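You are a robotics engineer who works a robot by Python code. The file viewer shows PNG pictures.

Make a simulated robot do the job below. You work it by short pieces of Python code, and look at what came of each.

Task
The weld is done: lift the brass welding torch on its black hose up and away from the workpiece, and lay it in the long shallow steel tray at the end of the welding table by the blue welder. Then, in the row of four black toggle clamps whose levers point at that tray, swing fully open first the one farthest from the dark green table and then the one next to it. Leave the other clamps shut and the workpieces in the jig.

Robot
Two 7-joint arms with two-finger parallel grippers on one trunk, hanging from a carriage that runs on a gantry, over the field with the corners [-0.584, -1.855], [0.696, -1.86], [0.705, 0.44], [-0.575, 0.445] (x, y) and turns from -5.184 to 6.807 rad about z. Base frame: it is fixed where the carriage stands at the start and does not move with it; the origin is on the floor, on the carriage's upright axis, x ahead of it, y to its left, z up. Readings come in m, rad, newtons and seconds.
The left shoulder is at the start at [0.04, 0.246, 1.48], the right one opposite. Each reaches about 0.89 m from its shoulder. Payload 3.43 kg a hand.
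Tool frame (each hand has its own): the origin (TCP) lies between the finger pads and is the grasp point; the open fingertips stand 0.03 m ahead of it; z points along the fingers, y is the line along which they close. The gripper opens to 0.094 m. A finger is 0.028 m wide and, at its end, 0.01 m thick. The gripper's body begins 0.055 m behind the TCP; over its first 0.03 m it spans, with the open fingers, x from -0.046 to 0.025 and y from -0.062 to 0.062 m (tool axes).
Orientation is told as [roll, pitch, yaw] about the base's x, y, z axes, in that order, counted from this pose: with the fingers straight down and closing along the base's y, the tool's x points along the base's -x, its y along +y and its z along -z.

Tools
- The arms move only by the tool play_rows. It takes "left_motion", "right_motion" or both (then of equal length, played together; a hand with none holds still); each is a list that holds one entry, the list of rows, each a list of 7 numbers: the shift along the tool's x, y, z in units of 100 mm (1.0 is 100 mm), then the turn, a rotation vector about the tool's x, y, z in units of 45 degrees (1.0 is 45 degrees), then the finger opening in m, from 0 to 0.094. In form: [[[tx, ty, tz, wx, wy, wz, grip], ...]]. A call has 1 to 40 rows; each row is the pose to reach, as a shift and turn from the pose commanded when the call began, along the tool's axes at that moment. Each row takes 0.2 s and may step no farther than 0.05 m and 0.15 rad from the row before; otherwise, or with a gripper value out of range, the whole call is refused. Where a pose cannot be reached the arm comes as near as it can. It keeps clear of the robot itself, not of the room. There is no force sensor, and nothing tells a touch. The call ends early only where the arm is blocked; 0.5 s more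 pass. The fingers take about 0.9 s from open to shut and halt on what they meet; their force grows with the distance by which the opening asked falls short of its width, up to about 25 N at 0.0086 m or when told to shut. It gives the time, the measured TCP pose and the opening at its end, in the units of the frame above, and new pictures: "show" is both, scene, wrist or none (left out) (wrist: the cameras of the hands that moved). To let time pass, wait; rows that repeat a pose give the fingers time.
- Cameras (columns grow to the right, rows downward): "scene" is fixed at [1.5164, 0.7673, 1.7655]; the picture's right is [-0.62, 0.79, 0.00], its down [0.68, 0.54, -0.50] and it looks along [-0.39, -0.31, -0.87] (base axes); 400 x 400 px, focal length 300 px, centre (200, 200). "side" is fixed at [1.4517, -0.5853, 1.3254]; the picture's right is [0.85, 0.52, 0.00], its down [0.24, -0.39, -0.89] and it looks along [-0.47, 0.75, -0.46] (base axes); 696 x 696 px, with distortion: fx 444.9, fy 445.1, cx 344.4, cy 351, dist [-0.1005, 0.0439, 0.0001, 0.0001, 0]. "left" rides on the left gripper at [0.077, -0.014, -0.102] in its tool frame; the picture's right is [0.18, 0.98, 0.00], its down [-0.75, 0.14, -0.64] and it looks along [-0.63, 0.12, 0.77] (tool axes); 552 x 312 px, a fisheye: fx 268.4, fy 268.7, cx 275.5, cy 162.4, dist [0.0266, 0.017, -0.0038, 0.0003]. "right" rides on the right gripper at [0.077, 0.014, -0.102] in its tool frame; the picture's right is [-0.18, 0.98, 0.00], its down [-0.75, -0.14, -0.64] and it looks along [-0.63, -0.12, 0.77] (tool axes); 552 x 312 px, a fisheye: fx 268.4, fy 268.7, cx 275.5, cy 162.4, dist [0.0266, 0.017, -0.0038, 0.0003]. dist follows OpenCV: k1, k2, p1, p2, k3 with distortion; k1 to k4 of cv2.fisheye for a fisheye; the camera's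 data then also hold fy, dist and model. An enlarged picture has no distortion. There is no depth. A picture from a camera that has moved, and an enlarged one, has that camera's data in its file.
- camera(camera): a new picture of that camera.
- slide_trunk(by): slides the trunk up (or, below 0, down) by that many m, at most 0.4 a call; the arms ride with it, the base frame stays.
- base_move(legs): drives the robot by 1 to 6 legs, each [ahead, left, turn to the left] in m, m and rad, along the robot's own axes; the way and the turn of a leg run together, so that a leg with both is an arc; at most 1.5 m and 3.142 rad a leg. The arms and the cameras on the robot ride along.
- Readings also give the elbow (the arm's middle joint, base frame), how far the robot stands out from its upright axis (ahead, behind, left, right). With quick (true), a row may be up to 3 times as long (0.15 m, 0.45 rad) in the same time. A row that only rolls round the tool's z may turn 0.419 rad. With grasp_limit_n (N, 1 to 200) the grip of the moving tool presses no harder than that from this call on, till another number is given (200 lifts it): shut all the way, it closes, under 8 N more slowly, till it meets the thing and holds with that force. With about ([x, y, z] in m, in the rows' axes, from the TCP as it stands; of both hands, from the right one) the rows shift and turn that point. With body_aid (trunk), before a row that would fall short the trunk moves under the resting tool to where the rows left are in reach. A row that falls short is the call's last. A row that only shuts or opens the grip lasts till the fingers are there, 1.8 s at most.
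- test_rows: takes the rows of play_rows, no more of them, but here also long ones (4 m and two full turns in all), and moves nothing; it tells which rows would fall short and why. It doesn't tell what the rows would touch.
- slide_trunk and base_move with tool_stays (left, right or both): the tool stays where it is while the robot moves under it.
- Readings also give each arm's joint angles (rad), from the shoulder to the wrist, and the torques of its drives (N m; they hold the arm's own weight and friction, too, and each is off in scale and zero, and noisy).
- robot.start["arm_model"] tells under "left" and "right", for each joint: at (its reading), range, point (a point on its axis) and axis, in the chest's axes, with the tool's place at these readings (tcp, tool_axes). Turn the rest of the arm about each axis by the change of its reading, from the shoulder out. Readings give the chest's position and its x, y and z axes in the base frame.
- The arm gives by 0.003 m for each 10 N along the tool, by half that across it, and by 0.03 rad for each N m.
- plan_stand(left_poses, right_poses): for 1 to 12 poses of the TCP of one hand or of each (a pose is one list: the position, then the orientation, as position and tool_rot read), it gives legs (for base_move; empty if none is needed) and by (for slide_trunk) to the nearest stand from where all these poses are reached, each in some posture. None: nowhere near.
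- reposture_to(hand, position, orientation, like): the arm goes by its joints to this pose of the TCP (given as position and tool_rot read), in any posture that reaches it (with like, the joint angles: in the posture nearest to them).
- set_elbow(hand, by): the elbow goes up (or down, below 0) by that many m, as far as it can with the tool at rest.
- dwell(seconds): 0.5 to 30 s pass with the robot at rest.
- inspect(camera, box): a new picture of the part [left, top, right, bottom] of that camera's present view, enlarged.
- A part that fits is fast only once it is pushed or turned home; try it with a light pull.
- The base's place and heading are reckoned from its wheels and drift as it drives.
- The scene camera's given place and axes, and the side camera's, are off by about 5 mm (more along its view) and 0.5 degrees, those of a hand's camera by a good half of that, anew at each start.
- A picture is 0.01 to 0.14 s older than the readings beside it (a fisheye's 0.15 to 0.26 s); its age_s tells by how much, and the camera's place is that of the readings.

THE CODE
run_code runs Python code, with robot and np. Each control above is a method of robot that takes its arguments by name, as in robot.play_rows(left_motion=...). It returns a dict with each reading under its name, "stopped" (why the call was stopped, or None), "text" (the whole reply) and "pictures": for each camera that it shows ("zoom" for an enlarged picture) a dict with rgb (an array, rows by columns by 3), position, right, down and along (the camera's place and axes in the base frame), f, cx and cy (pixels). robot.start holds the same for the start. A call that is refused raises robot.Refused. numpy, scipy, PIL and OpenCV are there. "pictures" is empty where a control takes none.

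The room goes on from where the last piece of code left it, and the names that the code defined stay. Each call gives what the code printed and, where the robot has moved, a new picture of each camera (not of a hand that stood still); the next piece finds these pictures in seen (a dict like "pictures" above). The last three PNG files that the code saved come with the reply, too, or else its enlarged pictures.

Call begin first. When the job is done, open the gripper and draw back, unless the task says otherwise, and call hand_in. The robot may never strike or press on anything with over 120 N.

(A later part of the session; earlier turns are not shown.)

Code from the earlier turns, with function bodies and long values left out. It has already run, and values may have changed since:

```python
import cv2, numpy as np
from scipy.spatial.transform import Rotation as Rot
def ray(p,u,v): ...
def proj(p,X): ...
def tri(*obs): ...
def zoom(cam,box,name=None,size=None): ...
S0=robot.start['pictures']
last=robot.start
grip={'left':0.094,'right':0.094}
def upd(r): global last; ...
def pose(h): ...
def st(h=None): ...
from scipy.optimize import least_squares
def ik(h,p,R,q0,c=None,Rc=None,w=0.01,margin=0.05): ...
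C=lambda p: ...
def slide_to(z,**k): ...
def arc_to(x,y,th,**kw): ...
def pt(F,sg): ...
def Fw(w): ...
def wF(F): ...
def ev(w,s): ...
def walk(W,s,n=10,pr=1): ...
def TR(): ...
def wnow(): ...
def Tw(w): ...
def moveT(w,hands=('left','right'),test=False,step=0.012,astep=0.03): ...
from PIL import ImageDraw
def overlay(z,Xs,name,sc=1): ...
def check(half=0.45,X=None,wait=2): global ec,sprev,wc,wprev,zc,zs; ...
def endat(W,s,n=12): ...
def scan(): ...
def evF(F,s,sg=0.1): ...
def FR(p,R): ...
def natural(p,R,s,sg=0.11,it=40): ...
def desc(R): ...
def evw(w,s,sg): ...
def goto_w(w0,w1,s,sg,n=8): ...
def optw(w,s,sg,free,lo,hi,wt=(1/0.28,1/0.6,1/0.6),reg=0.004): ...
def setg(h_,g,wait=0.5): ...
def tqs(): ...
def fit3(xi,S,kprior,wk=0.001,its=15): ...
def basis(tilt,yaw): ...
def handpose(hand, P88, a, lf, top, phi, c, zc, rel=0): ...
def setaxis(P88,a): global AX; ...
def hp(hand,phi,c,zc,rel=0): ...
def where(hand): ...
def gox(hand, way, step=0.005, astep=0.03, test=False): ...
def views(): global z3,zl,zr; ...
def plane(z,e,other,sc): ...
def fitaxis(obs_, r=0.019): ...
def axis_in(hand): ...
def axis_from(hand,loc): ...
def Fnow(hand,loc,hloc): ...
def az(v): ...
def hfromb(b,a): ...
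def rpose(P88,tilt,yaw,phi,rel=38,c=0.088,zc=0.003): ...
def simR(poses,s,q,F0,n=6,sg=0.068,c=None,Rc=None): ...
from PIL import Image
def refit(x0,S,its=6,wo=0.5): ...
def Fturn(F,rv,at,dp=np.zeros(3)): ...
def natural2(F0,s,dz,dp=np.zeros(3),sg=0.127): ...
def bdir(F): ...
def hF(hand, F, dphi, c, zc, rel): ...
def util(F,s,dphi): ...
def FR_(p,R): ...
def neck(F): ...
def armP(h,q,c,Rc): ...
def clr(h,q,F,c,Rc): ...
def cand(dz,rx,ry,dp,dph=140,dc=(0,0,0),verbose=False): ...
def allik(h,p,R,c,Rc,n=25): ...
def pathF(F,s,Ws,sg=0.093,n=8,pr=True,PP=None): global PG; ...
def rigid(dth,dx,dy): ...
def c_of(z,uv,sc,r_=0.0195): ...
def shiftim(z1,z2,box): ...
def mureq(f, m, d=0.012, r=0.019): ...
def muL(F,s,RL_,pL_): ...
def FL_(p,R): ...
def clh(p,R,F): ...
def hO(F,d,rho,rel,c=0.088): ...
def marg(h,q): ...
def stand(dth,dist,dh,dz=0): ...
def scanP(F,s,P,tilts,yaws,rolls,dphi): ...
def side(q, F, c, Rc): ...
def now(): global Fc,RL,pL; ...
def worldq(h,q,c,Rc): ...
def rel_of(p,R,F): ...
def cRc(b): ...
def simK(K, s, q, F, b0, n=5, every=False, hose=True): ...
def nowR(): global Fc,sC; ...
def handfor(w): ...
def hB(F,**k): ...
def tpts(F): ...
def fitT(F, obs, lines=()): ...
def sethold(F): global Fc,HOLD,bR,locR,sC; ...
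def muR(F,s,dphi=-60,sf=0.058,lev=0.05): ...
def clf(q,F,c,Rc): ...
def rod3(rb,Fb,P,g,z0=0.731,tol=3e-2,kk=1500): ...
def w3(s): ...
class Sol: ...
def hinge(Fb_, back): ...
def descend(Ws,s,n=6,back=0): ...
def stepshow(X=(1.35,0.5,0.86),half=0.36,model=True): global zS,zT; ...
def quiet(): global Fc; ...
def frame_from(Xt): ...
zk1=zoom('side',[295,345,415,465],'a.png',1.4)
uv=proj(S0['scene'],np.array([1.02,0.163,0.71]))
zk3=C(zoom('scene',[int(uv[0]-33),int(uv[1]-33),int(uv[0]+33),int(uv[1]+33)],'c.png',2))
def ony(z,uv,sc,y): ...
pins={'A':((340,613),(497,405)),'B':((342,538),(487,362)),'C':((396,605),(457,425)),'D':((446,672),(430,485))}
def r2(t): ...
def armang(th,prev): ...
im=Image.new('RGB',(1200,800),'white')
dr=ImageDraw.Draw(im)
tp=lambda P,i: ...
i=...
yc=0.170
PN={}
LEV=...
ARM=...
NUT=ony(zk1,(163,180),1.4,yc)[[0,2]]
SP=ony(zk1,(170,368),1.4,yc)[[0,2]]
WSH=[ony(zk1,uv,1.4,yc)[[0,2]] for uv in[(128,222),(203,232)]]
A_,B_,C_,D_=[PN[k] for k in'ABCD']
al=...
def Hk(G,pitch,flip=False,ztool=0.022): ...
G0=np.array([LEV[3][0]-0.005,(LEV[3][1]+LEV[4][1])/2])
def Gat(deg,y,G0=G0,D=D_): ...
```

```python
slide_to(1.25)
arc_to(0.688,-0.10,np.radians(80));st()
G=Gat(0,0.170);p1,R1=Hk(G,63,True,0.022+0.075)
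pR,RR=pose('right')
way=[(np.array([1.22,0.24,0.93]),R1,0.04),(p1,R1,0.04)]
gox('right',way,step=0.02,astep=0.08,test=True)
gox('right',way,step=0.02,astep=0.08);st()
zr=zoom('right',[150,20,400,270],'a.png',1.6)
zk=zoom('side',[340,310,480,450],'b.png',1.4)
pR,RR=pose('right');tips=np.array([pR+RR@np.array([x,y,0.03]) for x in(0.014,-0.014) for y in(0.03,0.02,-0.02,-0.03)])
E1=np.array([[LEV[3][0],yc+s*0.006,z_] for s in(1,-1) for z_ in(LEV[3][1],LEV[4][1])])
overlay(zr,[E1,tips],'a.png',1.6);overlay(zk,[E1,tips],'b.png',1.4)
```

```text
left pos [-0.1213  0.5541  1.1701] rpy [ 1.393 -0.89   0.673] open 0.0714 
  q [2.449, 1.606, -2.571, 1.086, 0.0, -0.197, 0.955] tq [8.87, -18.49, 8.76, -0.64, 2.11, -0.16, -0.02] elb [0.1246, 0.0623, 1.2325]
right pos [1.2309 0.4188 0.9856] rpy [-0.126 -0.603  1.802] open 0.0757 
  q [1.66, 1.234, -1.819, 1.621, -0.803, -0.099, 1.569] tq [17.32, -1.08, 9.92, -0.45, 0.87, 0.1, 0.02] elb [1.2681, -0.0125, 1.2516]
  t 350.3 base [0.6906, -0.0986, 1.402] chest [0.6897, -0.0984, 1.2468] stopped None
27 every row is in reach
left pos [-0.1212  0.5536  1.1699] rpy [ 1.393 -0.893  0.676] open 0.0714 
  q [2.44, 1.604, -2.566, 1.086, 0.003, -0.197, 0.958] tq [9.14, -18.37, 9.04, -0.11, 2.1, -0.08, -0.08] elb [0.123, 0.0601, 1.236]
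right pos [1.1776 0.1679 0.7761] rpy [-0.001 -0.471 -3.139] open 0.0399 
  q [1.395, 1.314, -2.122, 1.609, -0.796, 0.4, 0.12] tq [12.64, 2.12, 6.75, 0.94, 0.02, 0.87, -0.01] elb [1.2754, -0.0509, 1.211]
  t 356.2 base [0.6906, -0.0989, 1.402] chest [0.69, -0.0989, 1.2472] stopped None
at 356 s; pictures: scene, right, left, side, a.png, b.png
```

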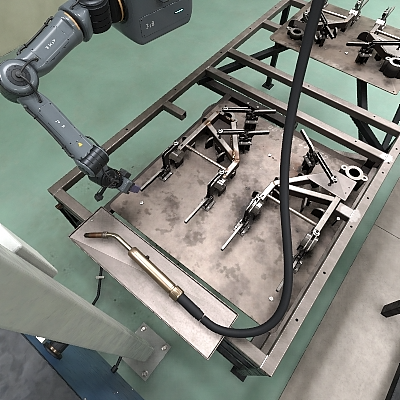

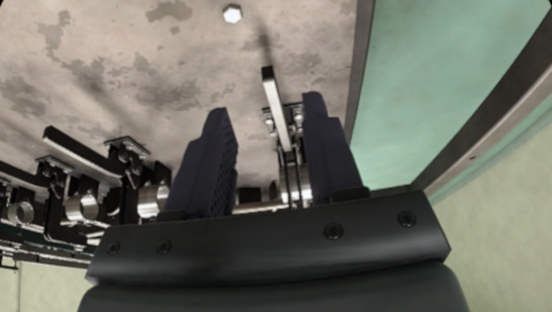

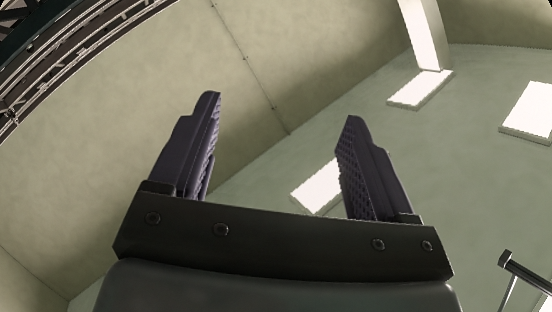

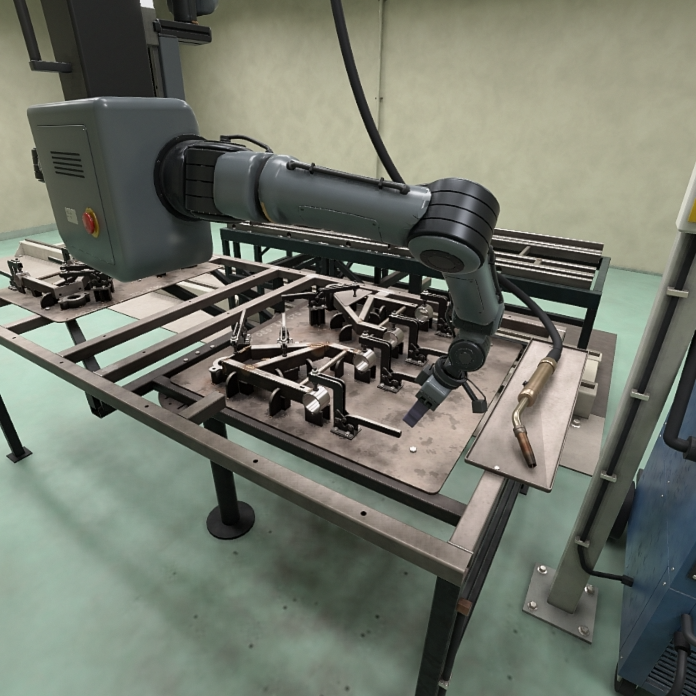

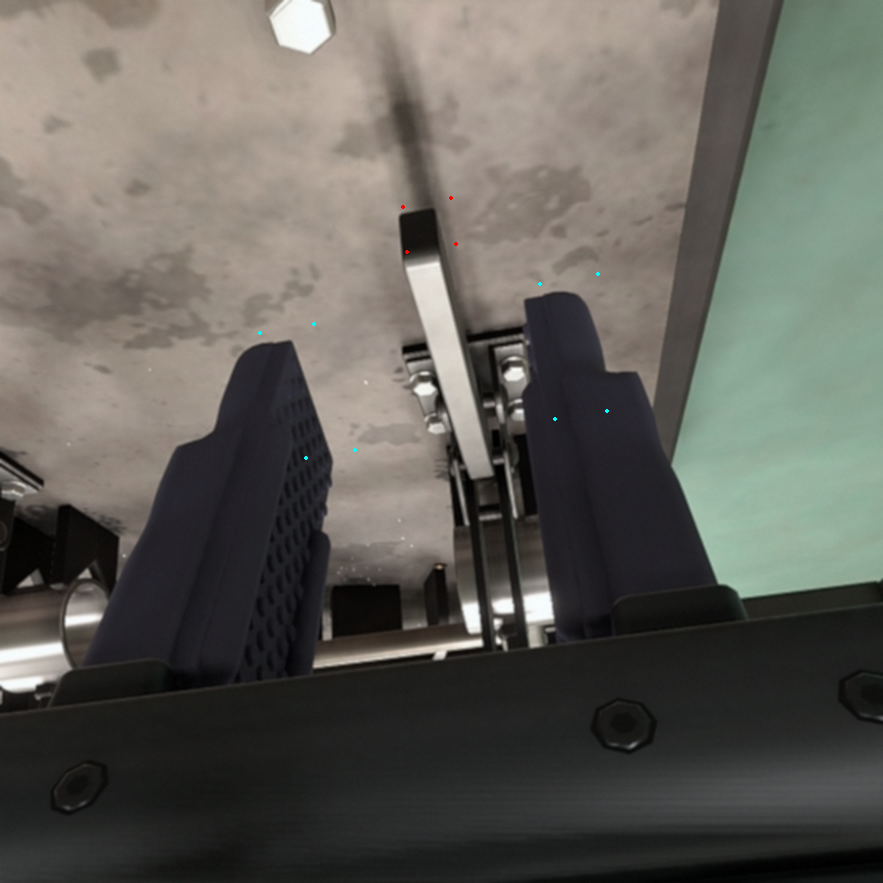

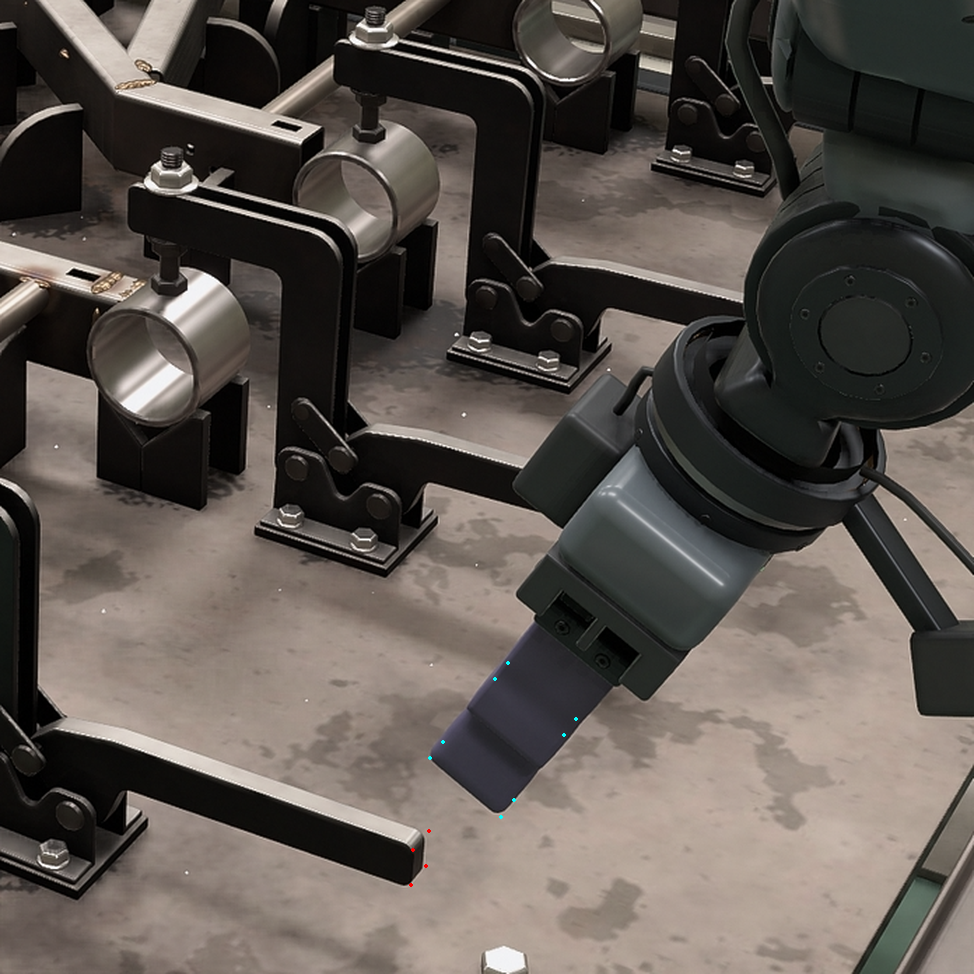

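```python
y1=0.1685
p1,R1=Hk(Gat(0,y1),63,True,0.021)
gox('right',[(p1,R1,0.03)],step=0.008);st()
zk=zoom('side',[320,340,480,500],'b.png',1.4)
zr=zoom('right',[150,20,400,270],'a.png',1.6)
```

```text
left pos [-0.1204  0.552   1.1707] rpy [ 1.393 -0.893  0.676] open 0.0714 
  q [2.44, 1.604, -2.566, 1.086, 0.003, -0.197, 0.958] tq [9.04, -17.97, 9.08, -0.49, 2.08, -0.06, -0.01] elb [0.123, 0.0601, 1.236]
right pos [1.1406 0.1693 0.7091] rpy [ 0.003 -0.475 -3.141] open 0.0298 
  q [1.204, 1.169, -2.114, 1.524, -0.602, 0.365, 0.187] tq [13.06, 3.88, 5.42, 1.34, 0.13, 0.91, -0.02] elb [1.2602, -0.0136, 1.1772]
  t 358.8 base [0.6906, -0.0989, 1.402] chest [0.69, -0.099, 1.2472] stopped None
at 359 s; pictures: scene, right, side, b.png, a.png
```

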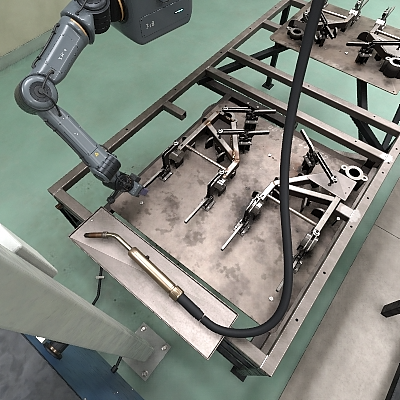

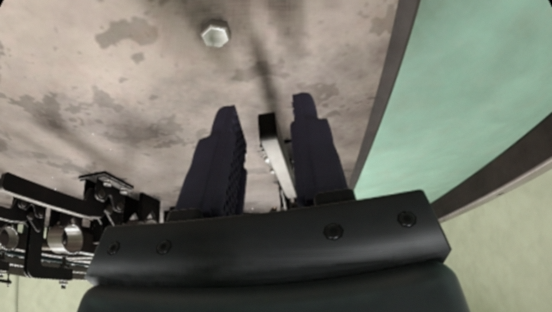

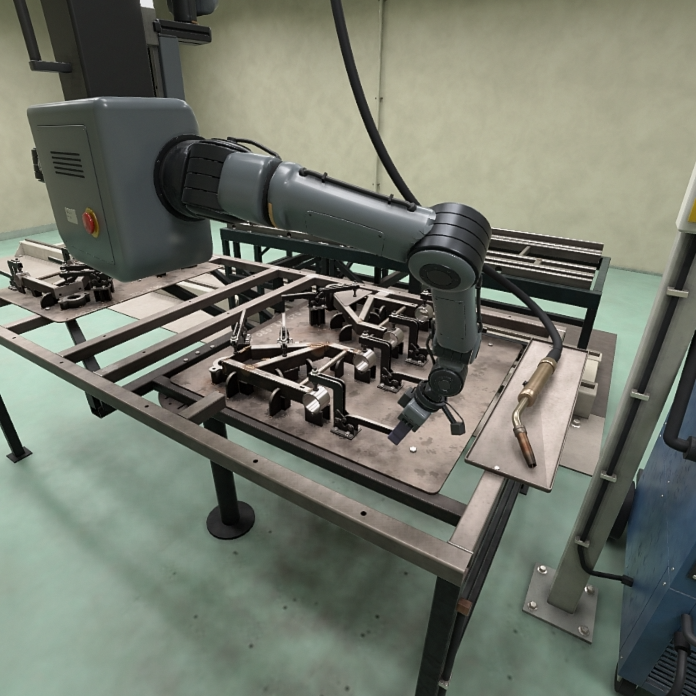

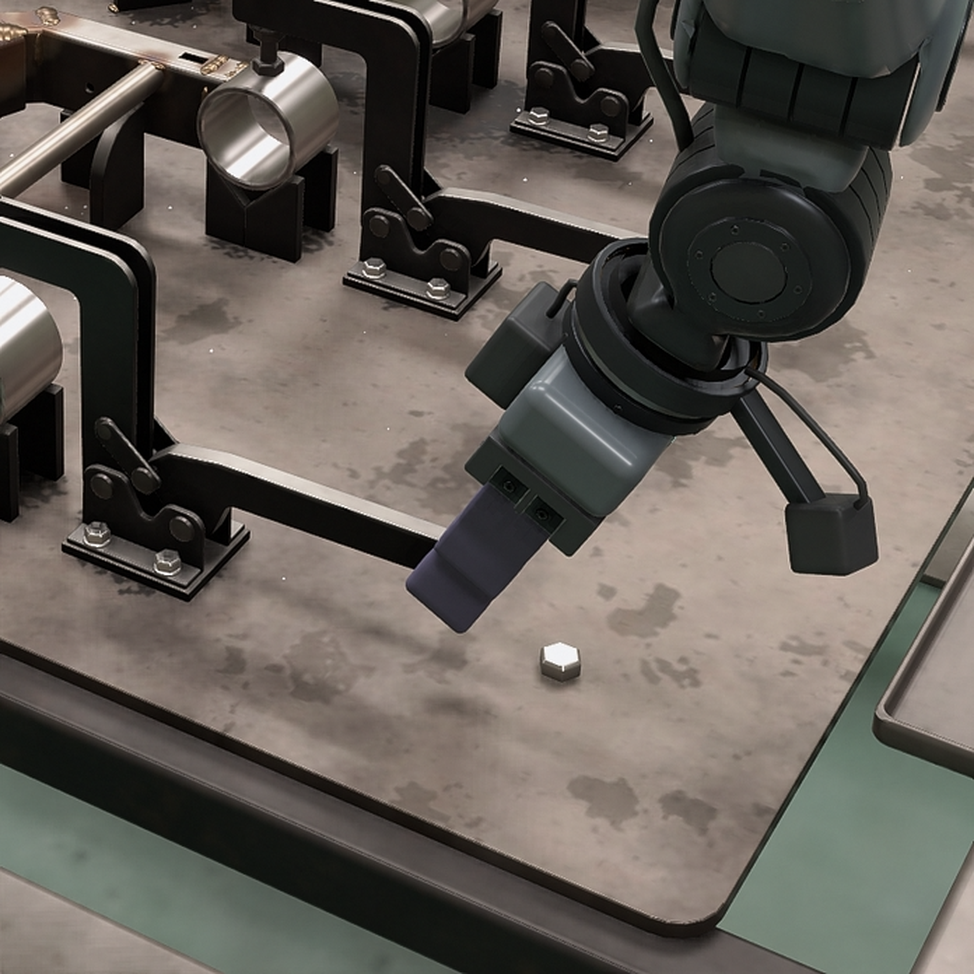

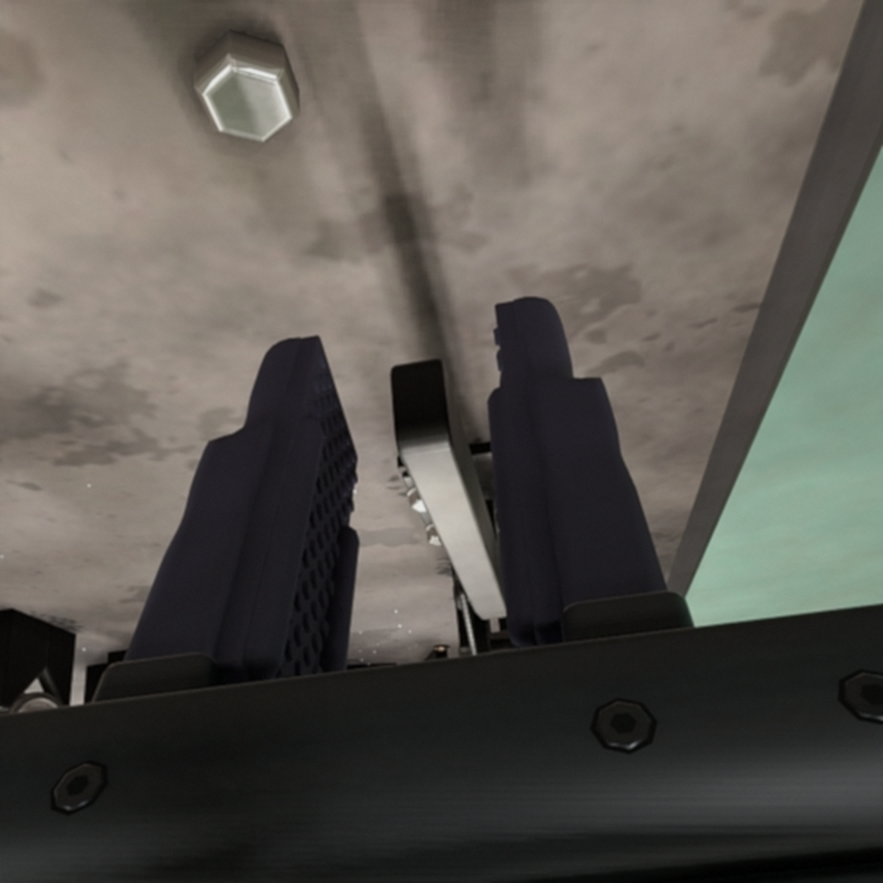

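```python
CMD=[pose('right')]
def relmove(poses,g):
    # rows counted from the nominal commanded pose, so that a held-back hand does not add up force
    p0,Ra=CMD[0];rows=[[float(v) for v in(*(Ra.T@(p-p0)/0.1),*(Rot.from_matrix(Ra.T@R).as_rotvec()/(np.pi/4)),g)] for p,R in poses]
    r=upd(robot.play_rows(right_motion=[rows]));grip['right']=g;CMD[0]=poses[-1]
    p,R=pose('right');dev=(p+0.021*R[:,2])-(poses[-1][0]+0.021*poses[-1][1][:,2])
    if r['stopped']: print(r['text'])
    return dev
def pitchat(d): return 63-13*min(d,45)/45
def swing(d0,d1,y,n=None,G0_=None,D=None):
    n=n or max(2,int(abs(d1-d0)/1.5))
    dev=relmove([Hk(Gat(d,y,G0 if G0_ is None else G0_,D_ if D is None else D),pitchat(d),True,0.021) for d in np.linspace(d0,d1,n+1)[1:]],0.0)
    print(d1,'dev mm',(dev*1000).round(1),'open',last['right_opening'],'tq',last['right_joint torques']);return dev
CMD[0]=Hk(Gat(0,y1),63,True,0.021)
setg('right',0.0,0.6);st();print((pose('right')[0]-CMD[0][0]).round(4))
d0=0
for d1 in(4,8,13,20):
    dev=swing(d0,d1,y1);d0=d1
    if np.linalg.norm(dev)>0.009 or last['right_opening']<0.004: break
zk=zoom('side',[295,325,445,475],'b.png',1.4)
```

```text
left pos [-0.1205  0.5515  1.1705] rpy [ 1.393 -0.889  0.676] open 0.0714 
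  q [2.44, 1.604, -2.566, 1.086, 0.003, -0.197, 0.958] tq [8.87, -17.96, 9.11, 0.0, 2.09, -0.08, -0.05] elb [0.123, 0.0601, 1.236]
right pos [1.1402 0.168  0.708 ] rpy [ 0.005 -0.475  3.14 ] open 0.0095 
  q [1.203, 1.171, -2.112, 1.525, -0.6, 0.363, 0.19] tq [14.41, 3.26, 6.46, 0.15, 0.53, 0.52, -0.05] elb [1.2602, -0.0136, 1.1772]
  t 360.9 base [0.6906, -0.0989, 1.402] chest [0.6913, -0.0984, 1.2474] stopped None
[-0.0017 -0.0005 -0.0001]
4 dev mm [-0.5  0.6 -3.3] open 0.0095 tq [15.87, 2.89, 7.78, 1.22, 0.79, 1.74, 0.06]
8 dev mm [-2.4  0.5 -1.3] open 0.0096 tq [16.57, 2.29, 8.07, 1.63, 0.68, 2.25, 0.01]
13 dev mm [-0.8  1.3 -2. ] open 0.0095 tq [17.08, 2.3, 9.09, 1.33, 0.79, 2.28, 0.05]
20 dev mm [-2.6 -0.1 -2.2] open 0.0095 tq [16.17, 2.34, 9.32, 1.42, 0.82, 1.97, 0.0]
at 365 s; pictures: scene, right, side, b.png
```

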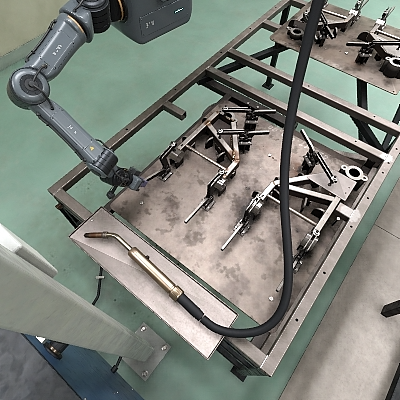

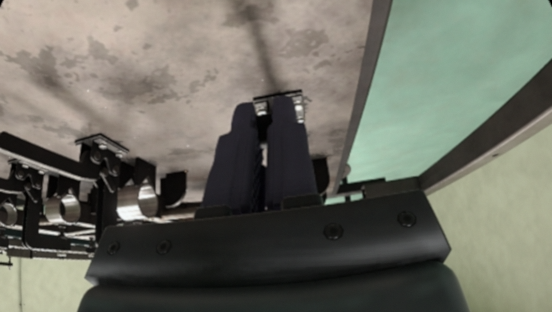

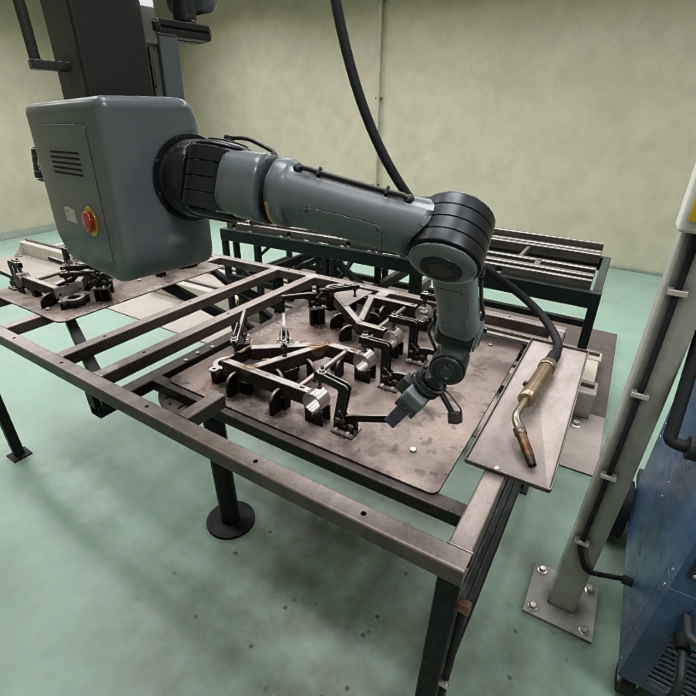

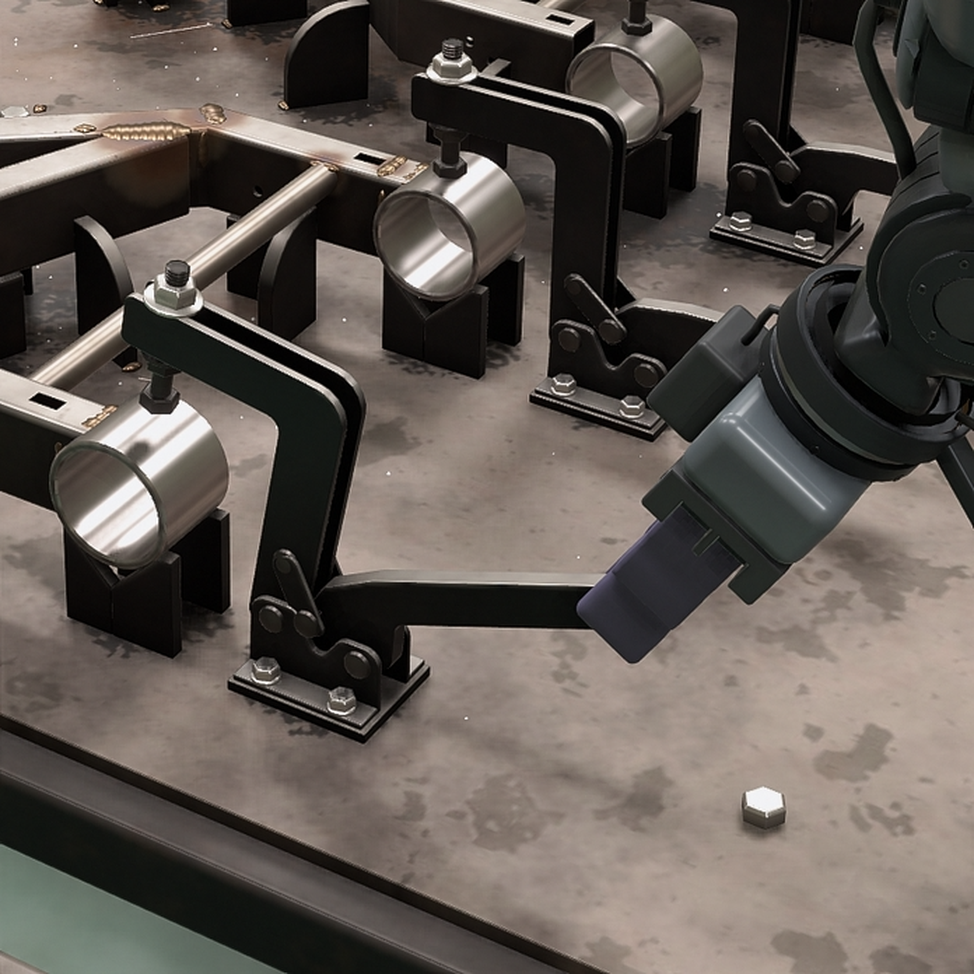

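```python
def outline(deg,y,off=np.zeros(2)):
    al=0
    for d in np.linspace(0,deg,12)[1:]: al=armang(np.radians(d),al)
    P=[D_+r2(np.radians(deg))@(p-D_) for p in LEV[1:6]];Q=[A_+r2(al)@(p-A_) for p in ARM[1:7]]
    return [np.array([[p[0]+off[0],y-0.005,p[1]+off[1]] for p in P]),np.array([[p[0]+off[0],y-0.011,p[1]+off[1]] for p in Q])]
for d1 in(28,35,42):
    dev=swing(d0,d1,y1);d0=d1
    if np.linalg.norm(dev)>0.007 or last['right_opening']<0.004: break
zk=zoom('side',[300,325,440,465]);overlay(zk,outline(d0-1,yc),'b.png',1.4)
```

```text
28 dev mm [-2.7 -0.3 -1.9] open 0.0094 tq [16.32, 2.69, 9.14, 1.89, 0.69, 2.74, 0.0]
35 dev mm [-2.6  0.7 -1.6] open 0.0094 tq [17.29, 2.38, 10.2, 2.09, 0.98, 2.63, 0.01]
42 dev mm [-2.4 -0.1 -2.3] open 0.0094 tq [16.23, 2.13, 9.63, 1.98, 0.86, 2.75, 0.06]
at 368 s; pictures: scene, right, side, b.png
```

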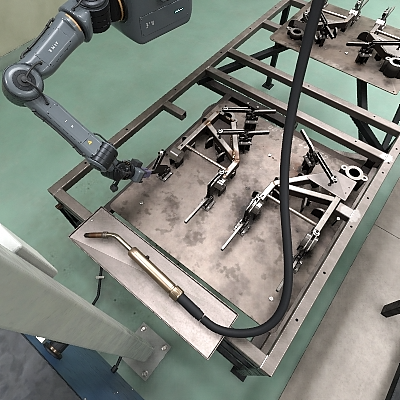

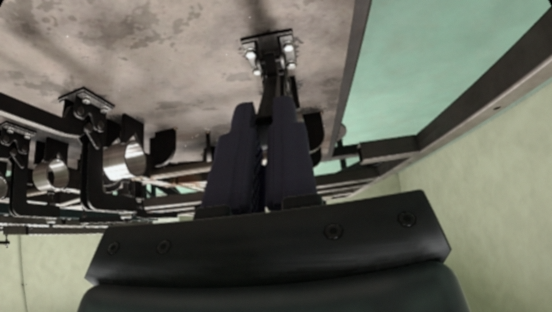

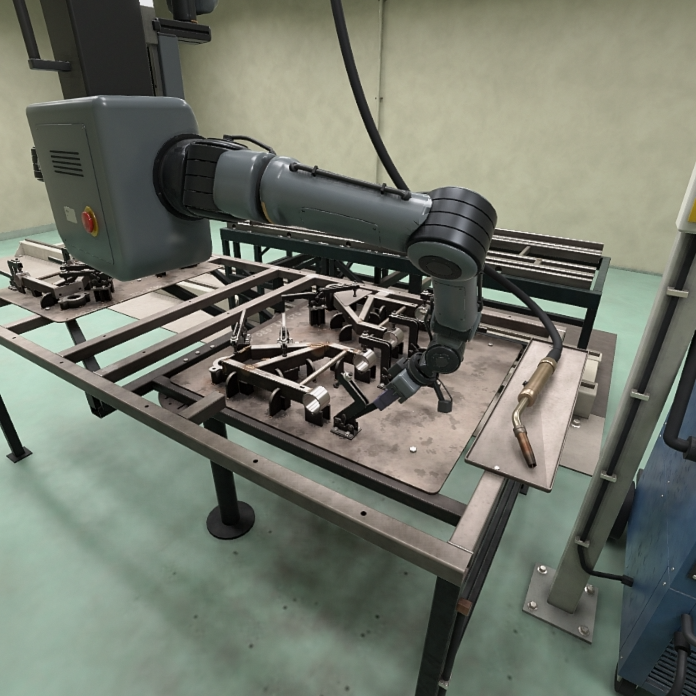

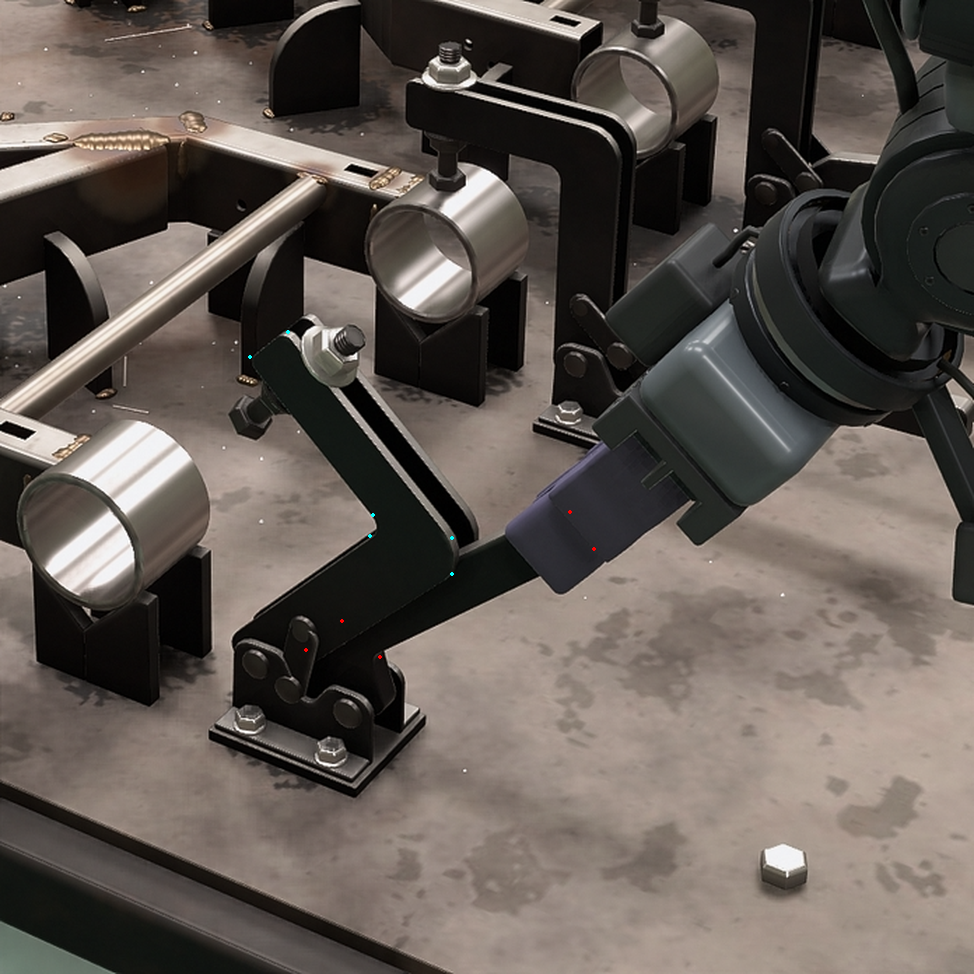

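```python
print(A_,B_,C_,D_,LEV,ARM,NUT,G0)
st()
z=zoom('side',[300,325,440,465],'z1.png',1)
r=robot.camera(camera='right')
from PIL import Image
Image.fromarray(r['pictures']['right']['rgb']).resize((1104,624)).save('r1.png')
```

```text
[0.9751 0.6763] [0.9765 0.7044] [0.9955 0.6868] [1.013  0.6689] [[0.9912 0.6823]
 [0.9999 0.6918]
 [1.023  0.6959]
 [1.1374 0.6966]
 [1.1368 0.6822]
 [1.0288 0.6785]
 [1.0245 0.6676]
 [1.0142 0.6542]
 [0.9965 0.6621]] [[0.9615 0.6552]
 [0.9617 0.7516]
 [0.9565 0.7586]
 [0.8893 0.7587]
 [0.8902 0.7797]
 [0.9772 0.7808]
 [0.9874 0.7706]
 [0.9876 0.695 ]
 [0.9836 0.6639]] [0.9025 0.7946] [1.1324 0.6894]
left pos [-0.1209  0.5505  1.1706] rpy [ 1.392 -0.891  0.674] open 0.0714 
  q [2.436, 1.602, -2.571, 1.086, 0.009, -0.195, 0.963] tq [8.74, -18.13, 9.09, -0.03, 2.13, -0.15, -0.06] elb [0.1265, 0.0599, 1.2364]
right pos [1.0986 0.1684 0.7782] rpy [ 0.001 -0.667  3.137] open 0.0094 
  q [1.292, 1.279, -2.07, 1.686, -0.675, 0.496, 0.225] tq [16.23, 2.13, 9.63, 1.98, 0.86, 2.75, 0.06] elb [1.2711, -0.0413, 1.1988]
  t 368.3 base [0.6906, -0.0989, 1.402] chest [0.69, -0.0999, 1.2494] stopped None
at 368 s; pictures: z1.png, r1.png
```

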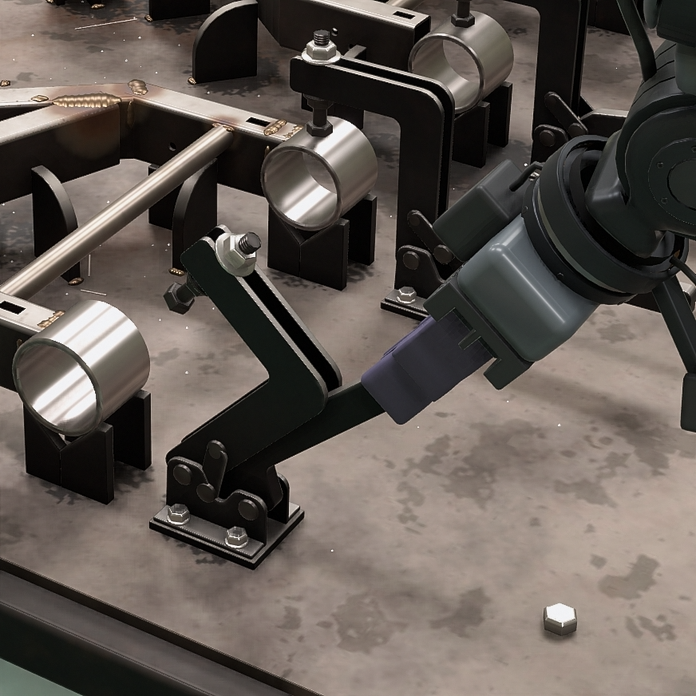

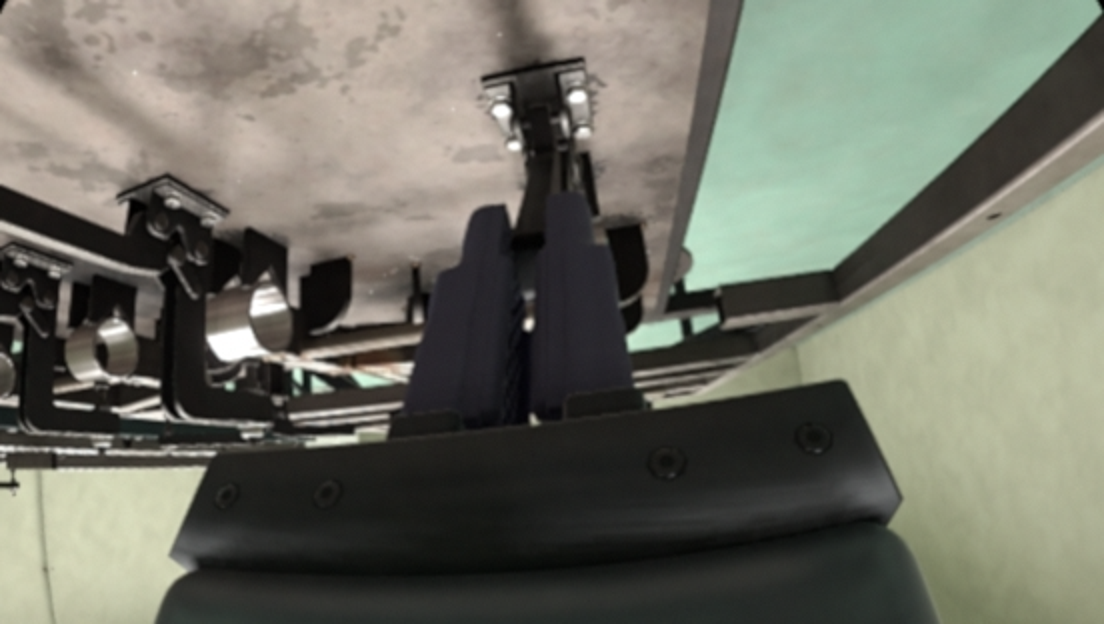

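```python
for d1 in (44.5,47):
    dev=swing(d0,d1,y1); d0=d1
    if np.linalg.norm(dev)>0.006: break
z=zoom('side',[325,345,415,435]); overlay(z,outline(d0-1,y1),'z1.png',1)
```

```text
44.5 dev mm [-1.9  0.7 -3.9] open 0.0094 tq [15.74, 2.91, 9.88, 2.97, 0.88, 2.73, 0.04]
47 dev mm [-2.4  0.3 -1.8] open 0.0094 tq [15.71, 2.23, 10.02, 2.42, 0.97, 2.84, 0.02]
at 370 s; pictures: scene, right, side, z1.png
```

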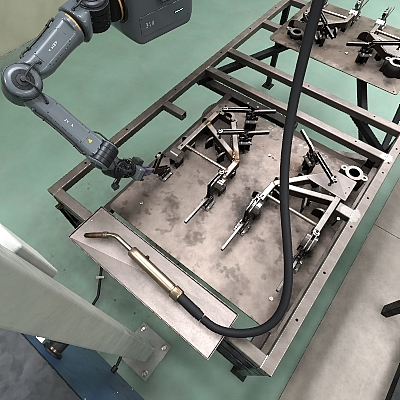

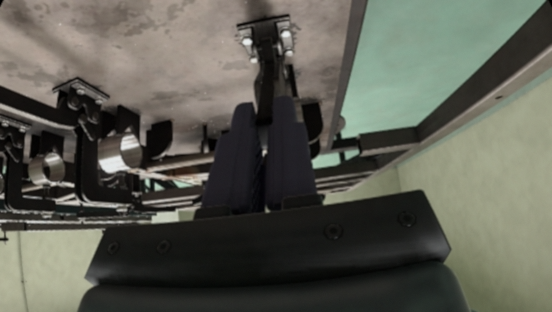

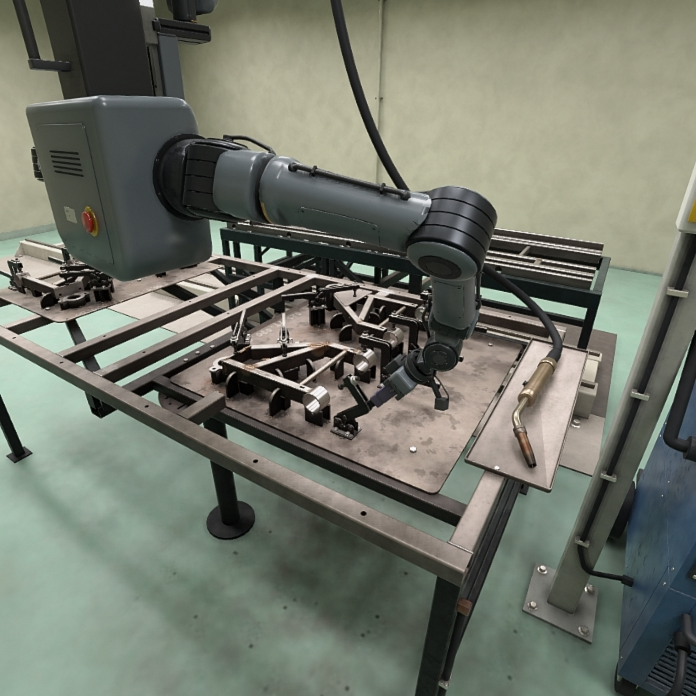

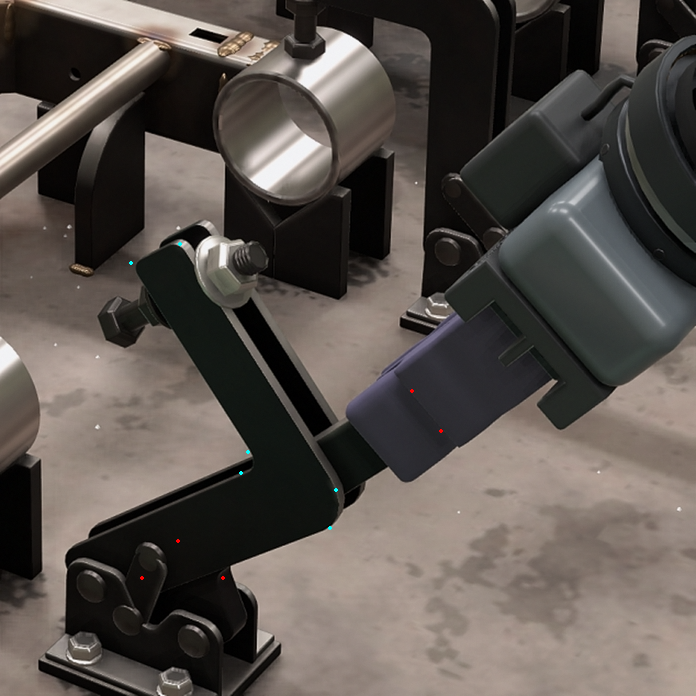

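```python
def segd(p,a,b):
    t=np.clip((p-a)@(b-a)/((b-a)@(b-a)),0,1);return np.linalg.norm(p-a-t*(b-a))
def polyd(P,Q):
    return min(min(segd(p,Q[i],Q[(i+1)%len(Q)]) for p in P for i in range(len(Q))),min(segd(q,P[i],P[(i+1)%len(P)]) for q in Q for i in range(len(P))))
def armat(deg):
    al=0
    for d in np.linspace(0,deg,20)[1:]: al=armang(np.radians(d),al)
    return al
def fingerpoly(p,R):
    return np.array([(p+R@np.array([sx*0.014,0,zz]))[[0,2]] for sx,zz in((-1,0.03),(1,0.03),(1,-0.055),(-1,-0.055))])
def drawcl(deg,hand=None,name='m.png',extra=[]):
    al=armat(deg);im=Image.new('RGB',(800,800),'white');d=ImageDraw.Draw(im)
    f=lambda P:[((p[0]-0.92)*2800,(0.92-p[1])*2800) for p in P]
    L=[D_+r2(np.radians(deg))@(p-D_) for p in LEV];Q=[A_+r2(al)@(p-A_) for p in ARM];n=A_+r2(al)@(NUT-A_)
    d.polygon(f(L),outline='red');d.polygon(f(Q),outline='blue');x,y=f([n])[0];d.ellipse([x-14,y-14,x+14,y+14],outline='blue')
    if hand is not None: d.polygon(f(fingerpoly(*hand)),outline='green')
    for e in extra: d.polygon(f(e),outline='orange')
    im.save(name);return np.array(L),np.array(Q),n
for dg in (46,48,49,50,51,52,54,56,58,60):
    h=Hk(Gat(dg+0.5,y1),50,True,0.021);L,Q,n=drawcl(dg,h,'m.png');Fp=fingerpoly(*h)
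    print(dg,round(np.degrees(armat(dg)),1),'finger-arm',round(polyd(Fp,Q)*1000,1),'finger-nut',round(min(segd(n,Fp[i],Fp[(i+1)%4]) for i in range(4))*1000,1),'lever-nut',round(min(segd(n,L[i],L[(i+1)%len(L)]) for i in range(len(L)))*1000,1))
drawcl(46,pose('right'),'m.png');drawcl(56,None,'m2.png');drawcl(65,None,'m3.png')
```

```text
46 -52.0 finger-arm 24.4 finger-nut 53.1 lever-nut 60.3
48 -55.0 finger-arm 21.7 finger-nut 41.9 lever-nut 49.6
49 -56.5 finger-arm 20.0 finger-nut 36.5 lever-nut 44.3
50 -57.8 finger-arm 18.2 finger-nut 31.1 lever-nut 39.0
51 -59.2 finger-arm 16.2 finger-nut 25.9 lever-nut 33.8
52 -60.5 finger-arm 14.1 finger-nut 20.7 lever-nut 28.6
54 -62.9 finger-arm 9.4 finger-nut 10.8 lever-nut 18.5
56 -65.2 finger-arm 4.3 finger-nut 1.2 lever-nut 8.7
58 -67.3 finger-arm 1.1 finger-nut 8.0 lever-nut 0.4
60 -69.3 finger-arm 1.2 finger-nut 11.3 lever-nut 1.1
at 370 s; pictures: m.png, m2.png, m3.png
```

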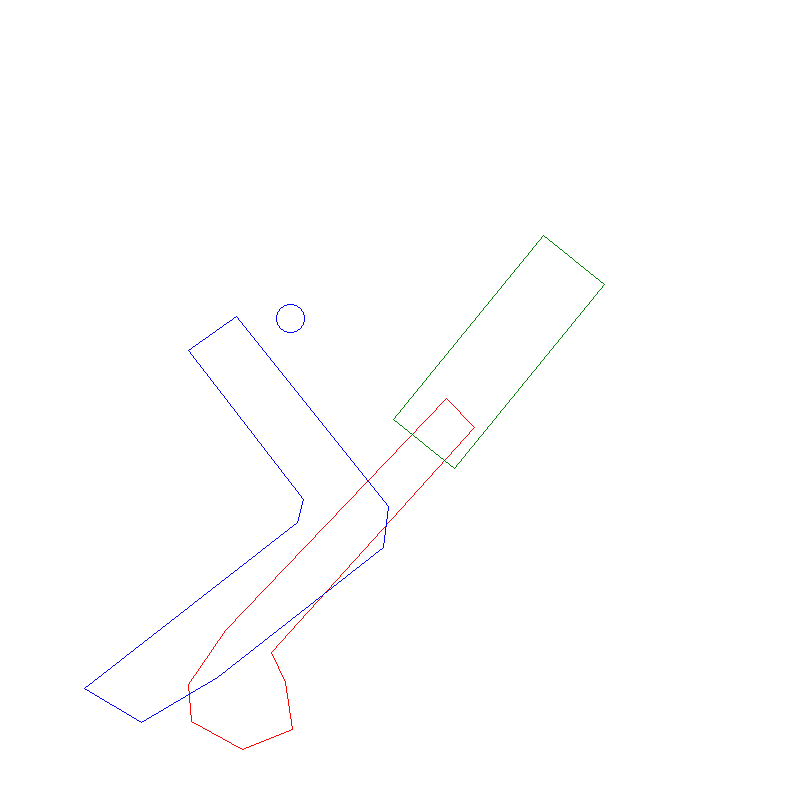

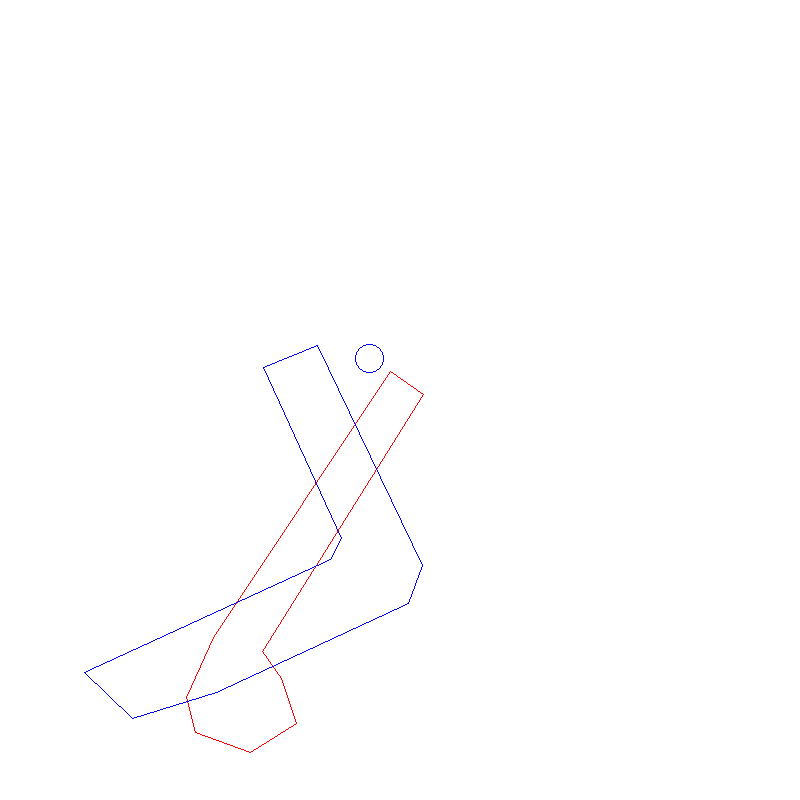

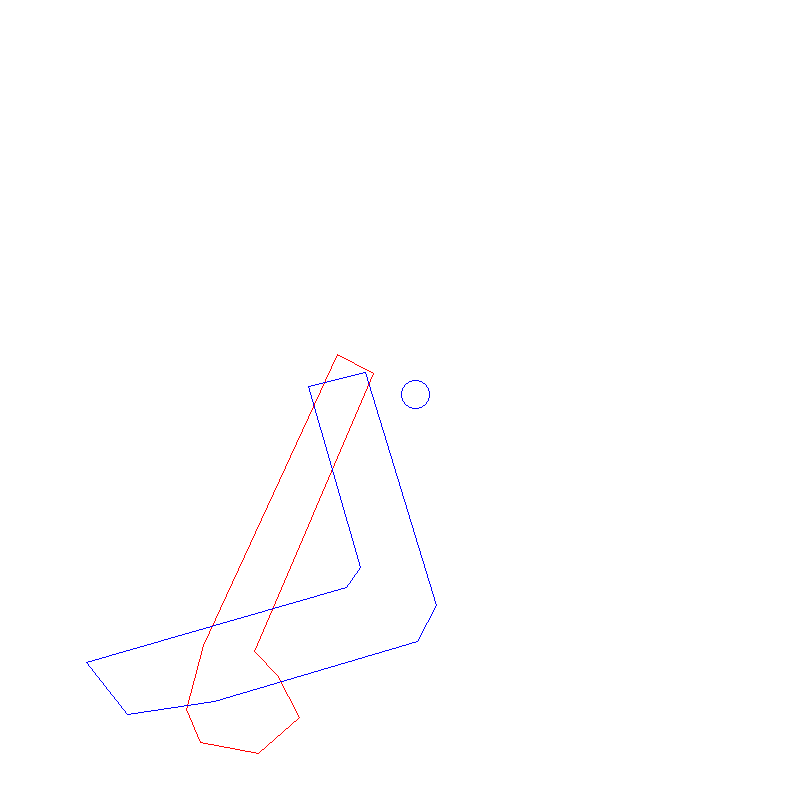

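```python
for d1 in (49,51):
    dev=swing(d0,d1,y1); d0=d1
    if np.linalg.norm(dev)>0.006: break
z=zoom('side',[325,345,415,435]); overlay(z,outline(d0-1,y1),'z1.png',1)
```

```text
49 dev mm [-2.5 -0.2 -1.7] open 0.0094 tq [16.42, 2.32, 9.94, 2.42, 0.89, 2.88, 0.02]
51 dev mm [-3.1 -0.4 -1.7] open 0.0094 tq [16.3, 2.18, 10.02, 2.55, 0.88, 2.94, 0.06]
at 371 s; pictures: scene, right, side, z1.png
```

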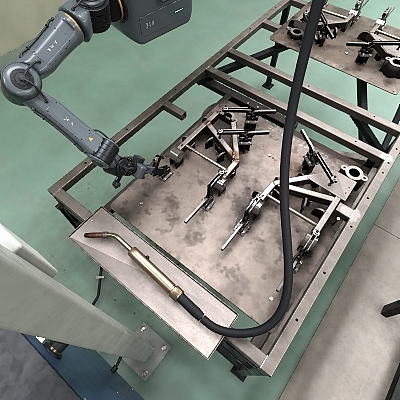

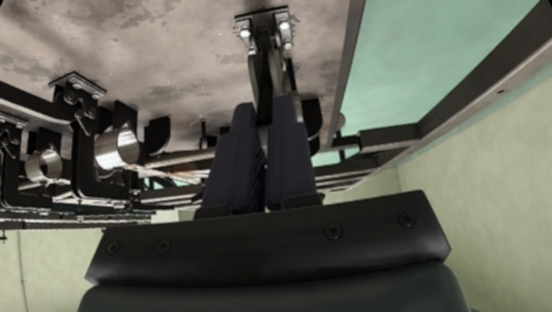

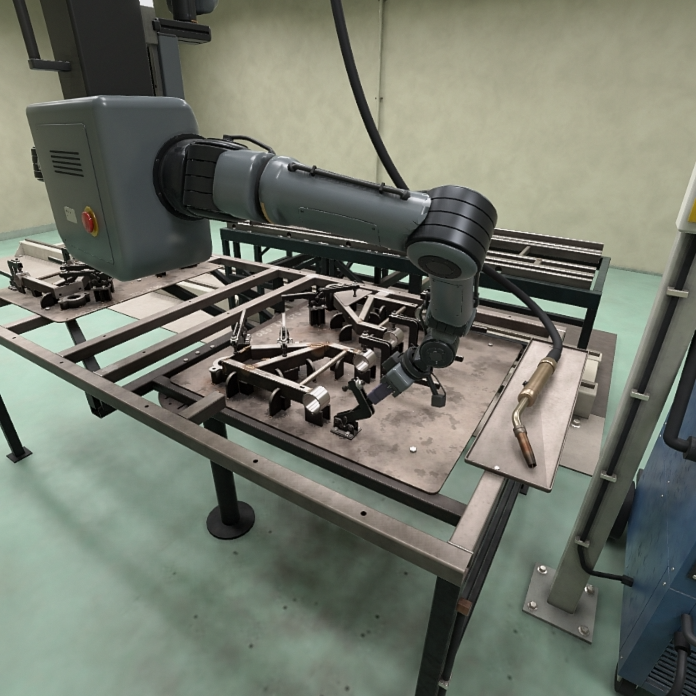

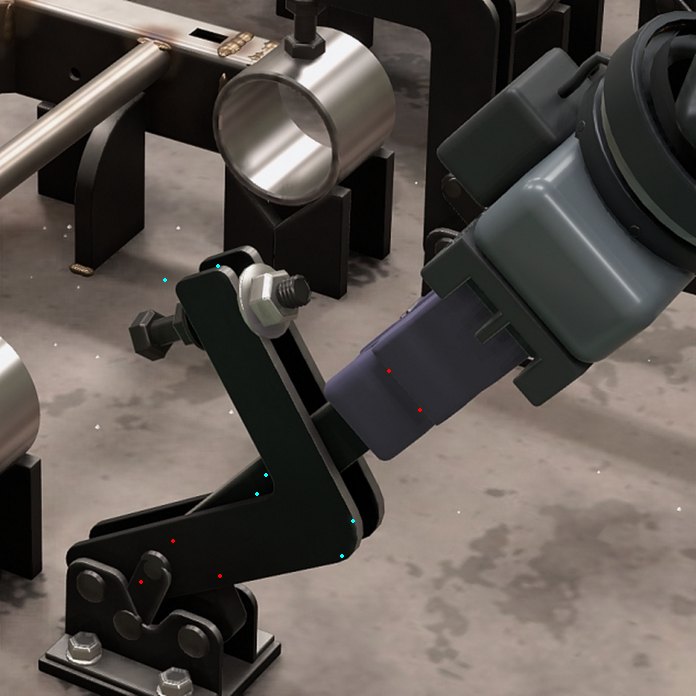

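```python
print(relmove([CMD[0]],0.016)); upd(robot.dwell(seconds=0.6))
print(relmove([CMD[0]],0.028)); upd(robot.dwell(seconds=1.5))
st()
z=zoom('side',[325,345,415,435]); overlay(z,outline(51,y1),'z1.png',1)
```

```text
[-0.0015  0.0021  0.0007]
[-0.0015  0.002   0.0005]
left pos [-0.1219  0.5524  1.1716] rpy [ 1.392 -0.891  0.676] open 0.0714 
  q [2.436, 1.602, -2.571, 1.086, 0.009, -0.197, 0.963] tq [8.85, -17.87, 9.17, -0.74, 2.14, -0.11, -0.03] elb [0.1265, 0.0599, 1.2364]
right pos [1.0841 0.1705 0.7913] rpy [ 0.002 -0.698  3.138] open 0.0286 
  q [1.297, 1.295, -2.049, 1.733, -0.682, 0.497, 0.25] tq [11.93, 2.6, 6.47, 1.83, 0.23, 1.17, 0.01] elb [1.272, -0.0461, 1.2027]
  t 375.4 base [0.6906, -0.0989, 1.402] chest [0.6903, -0.0991, 1.2494] stopped None
at 375 s; pictures: scene, right, side, z1.png
```

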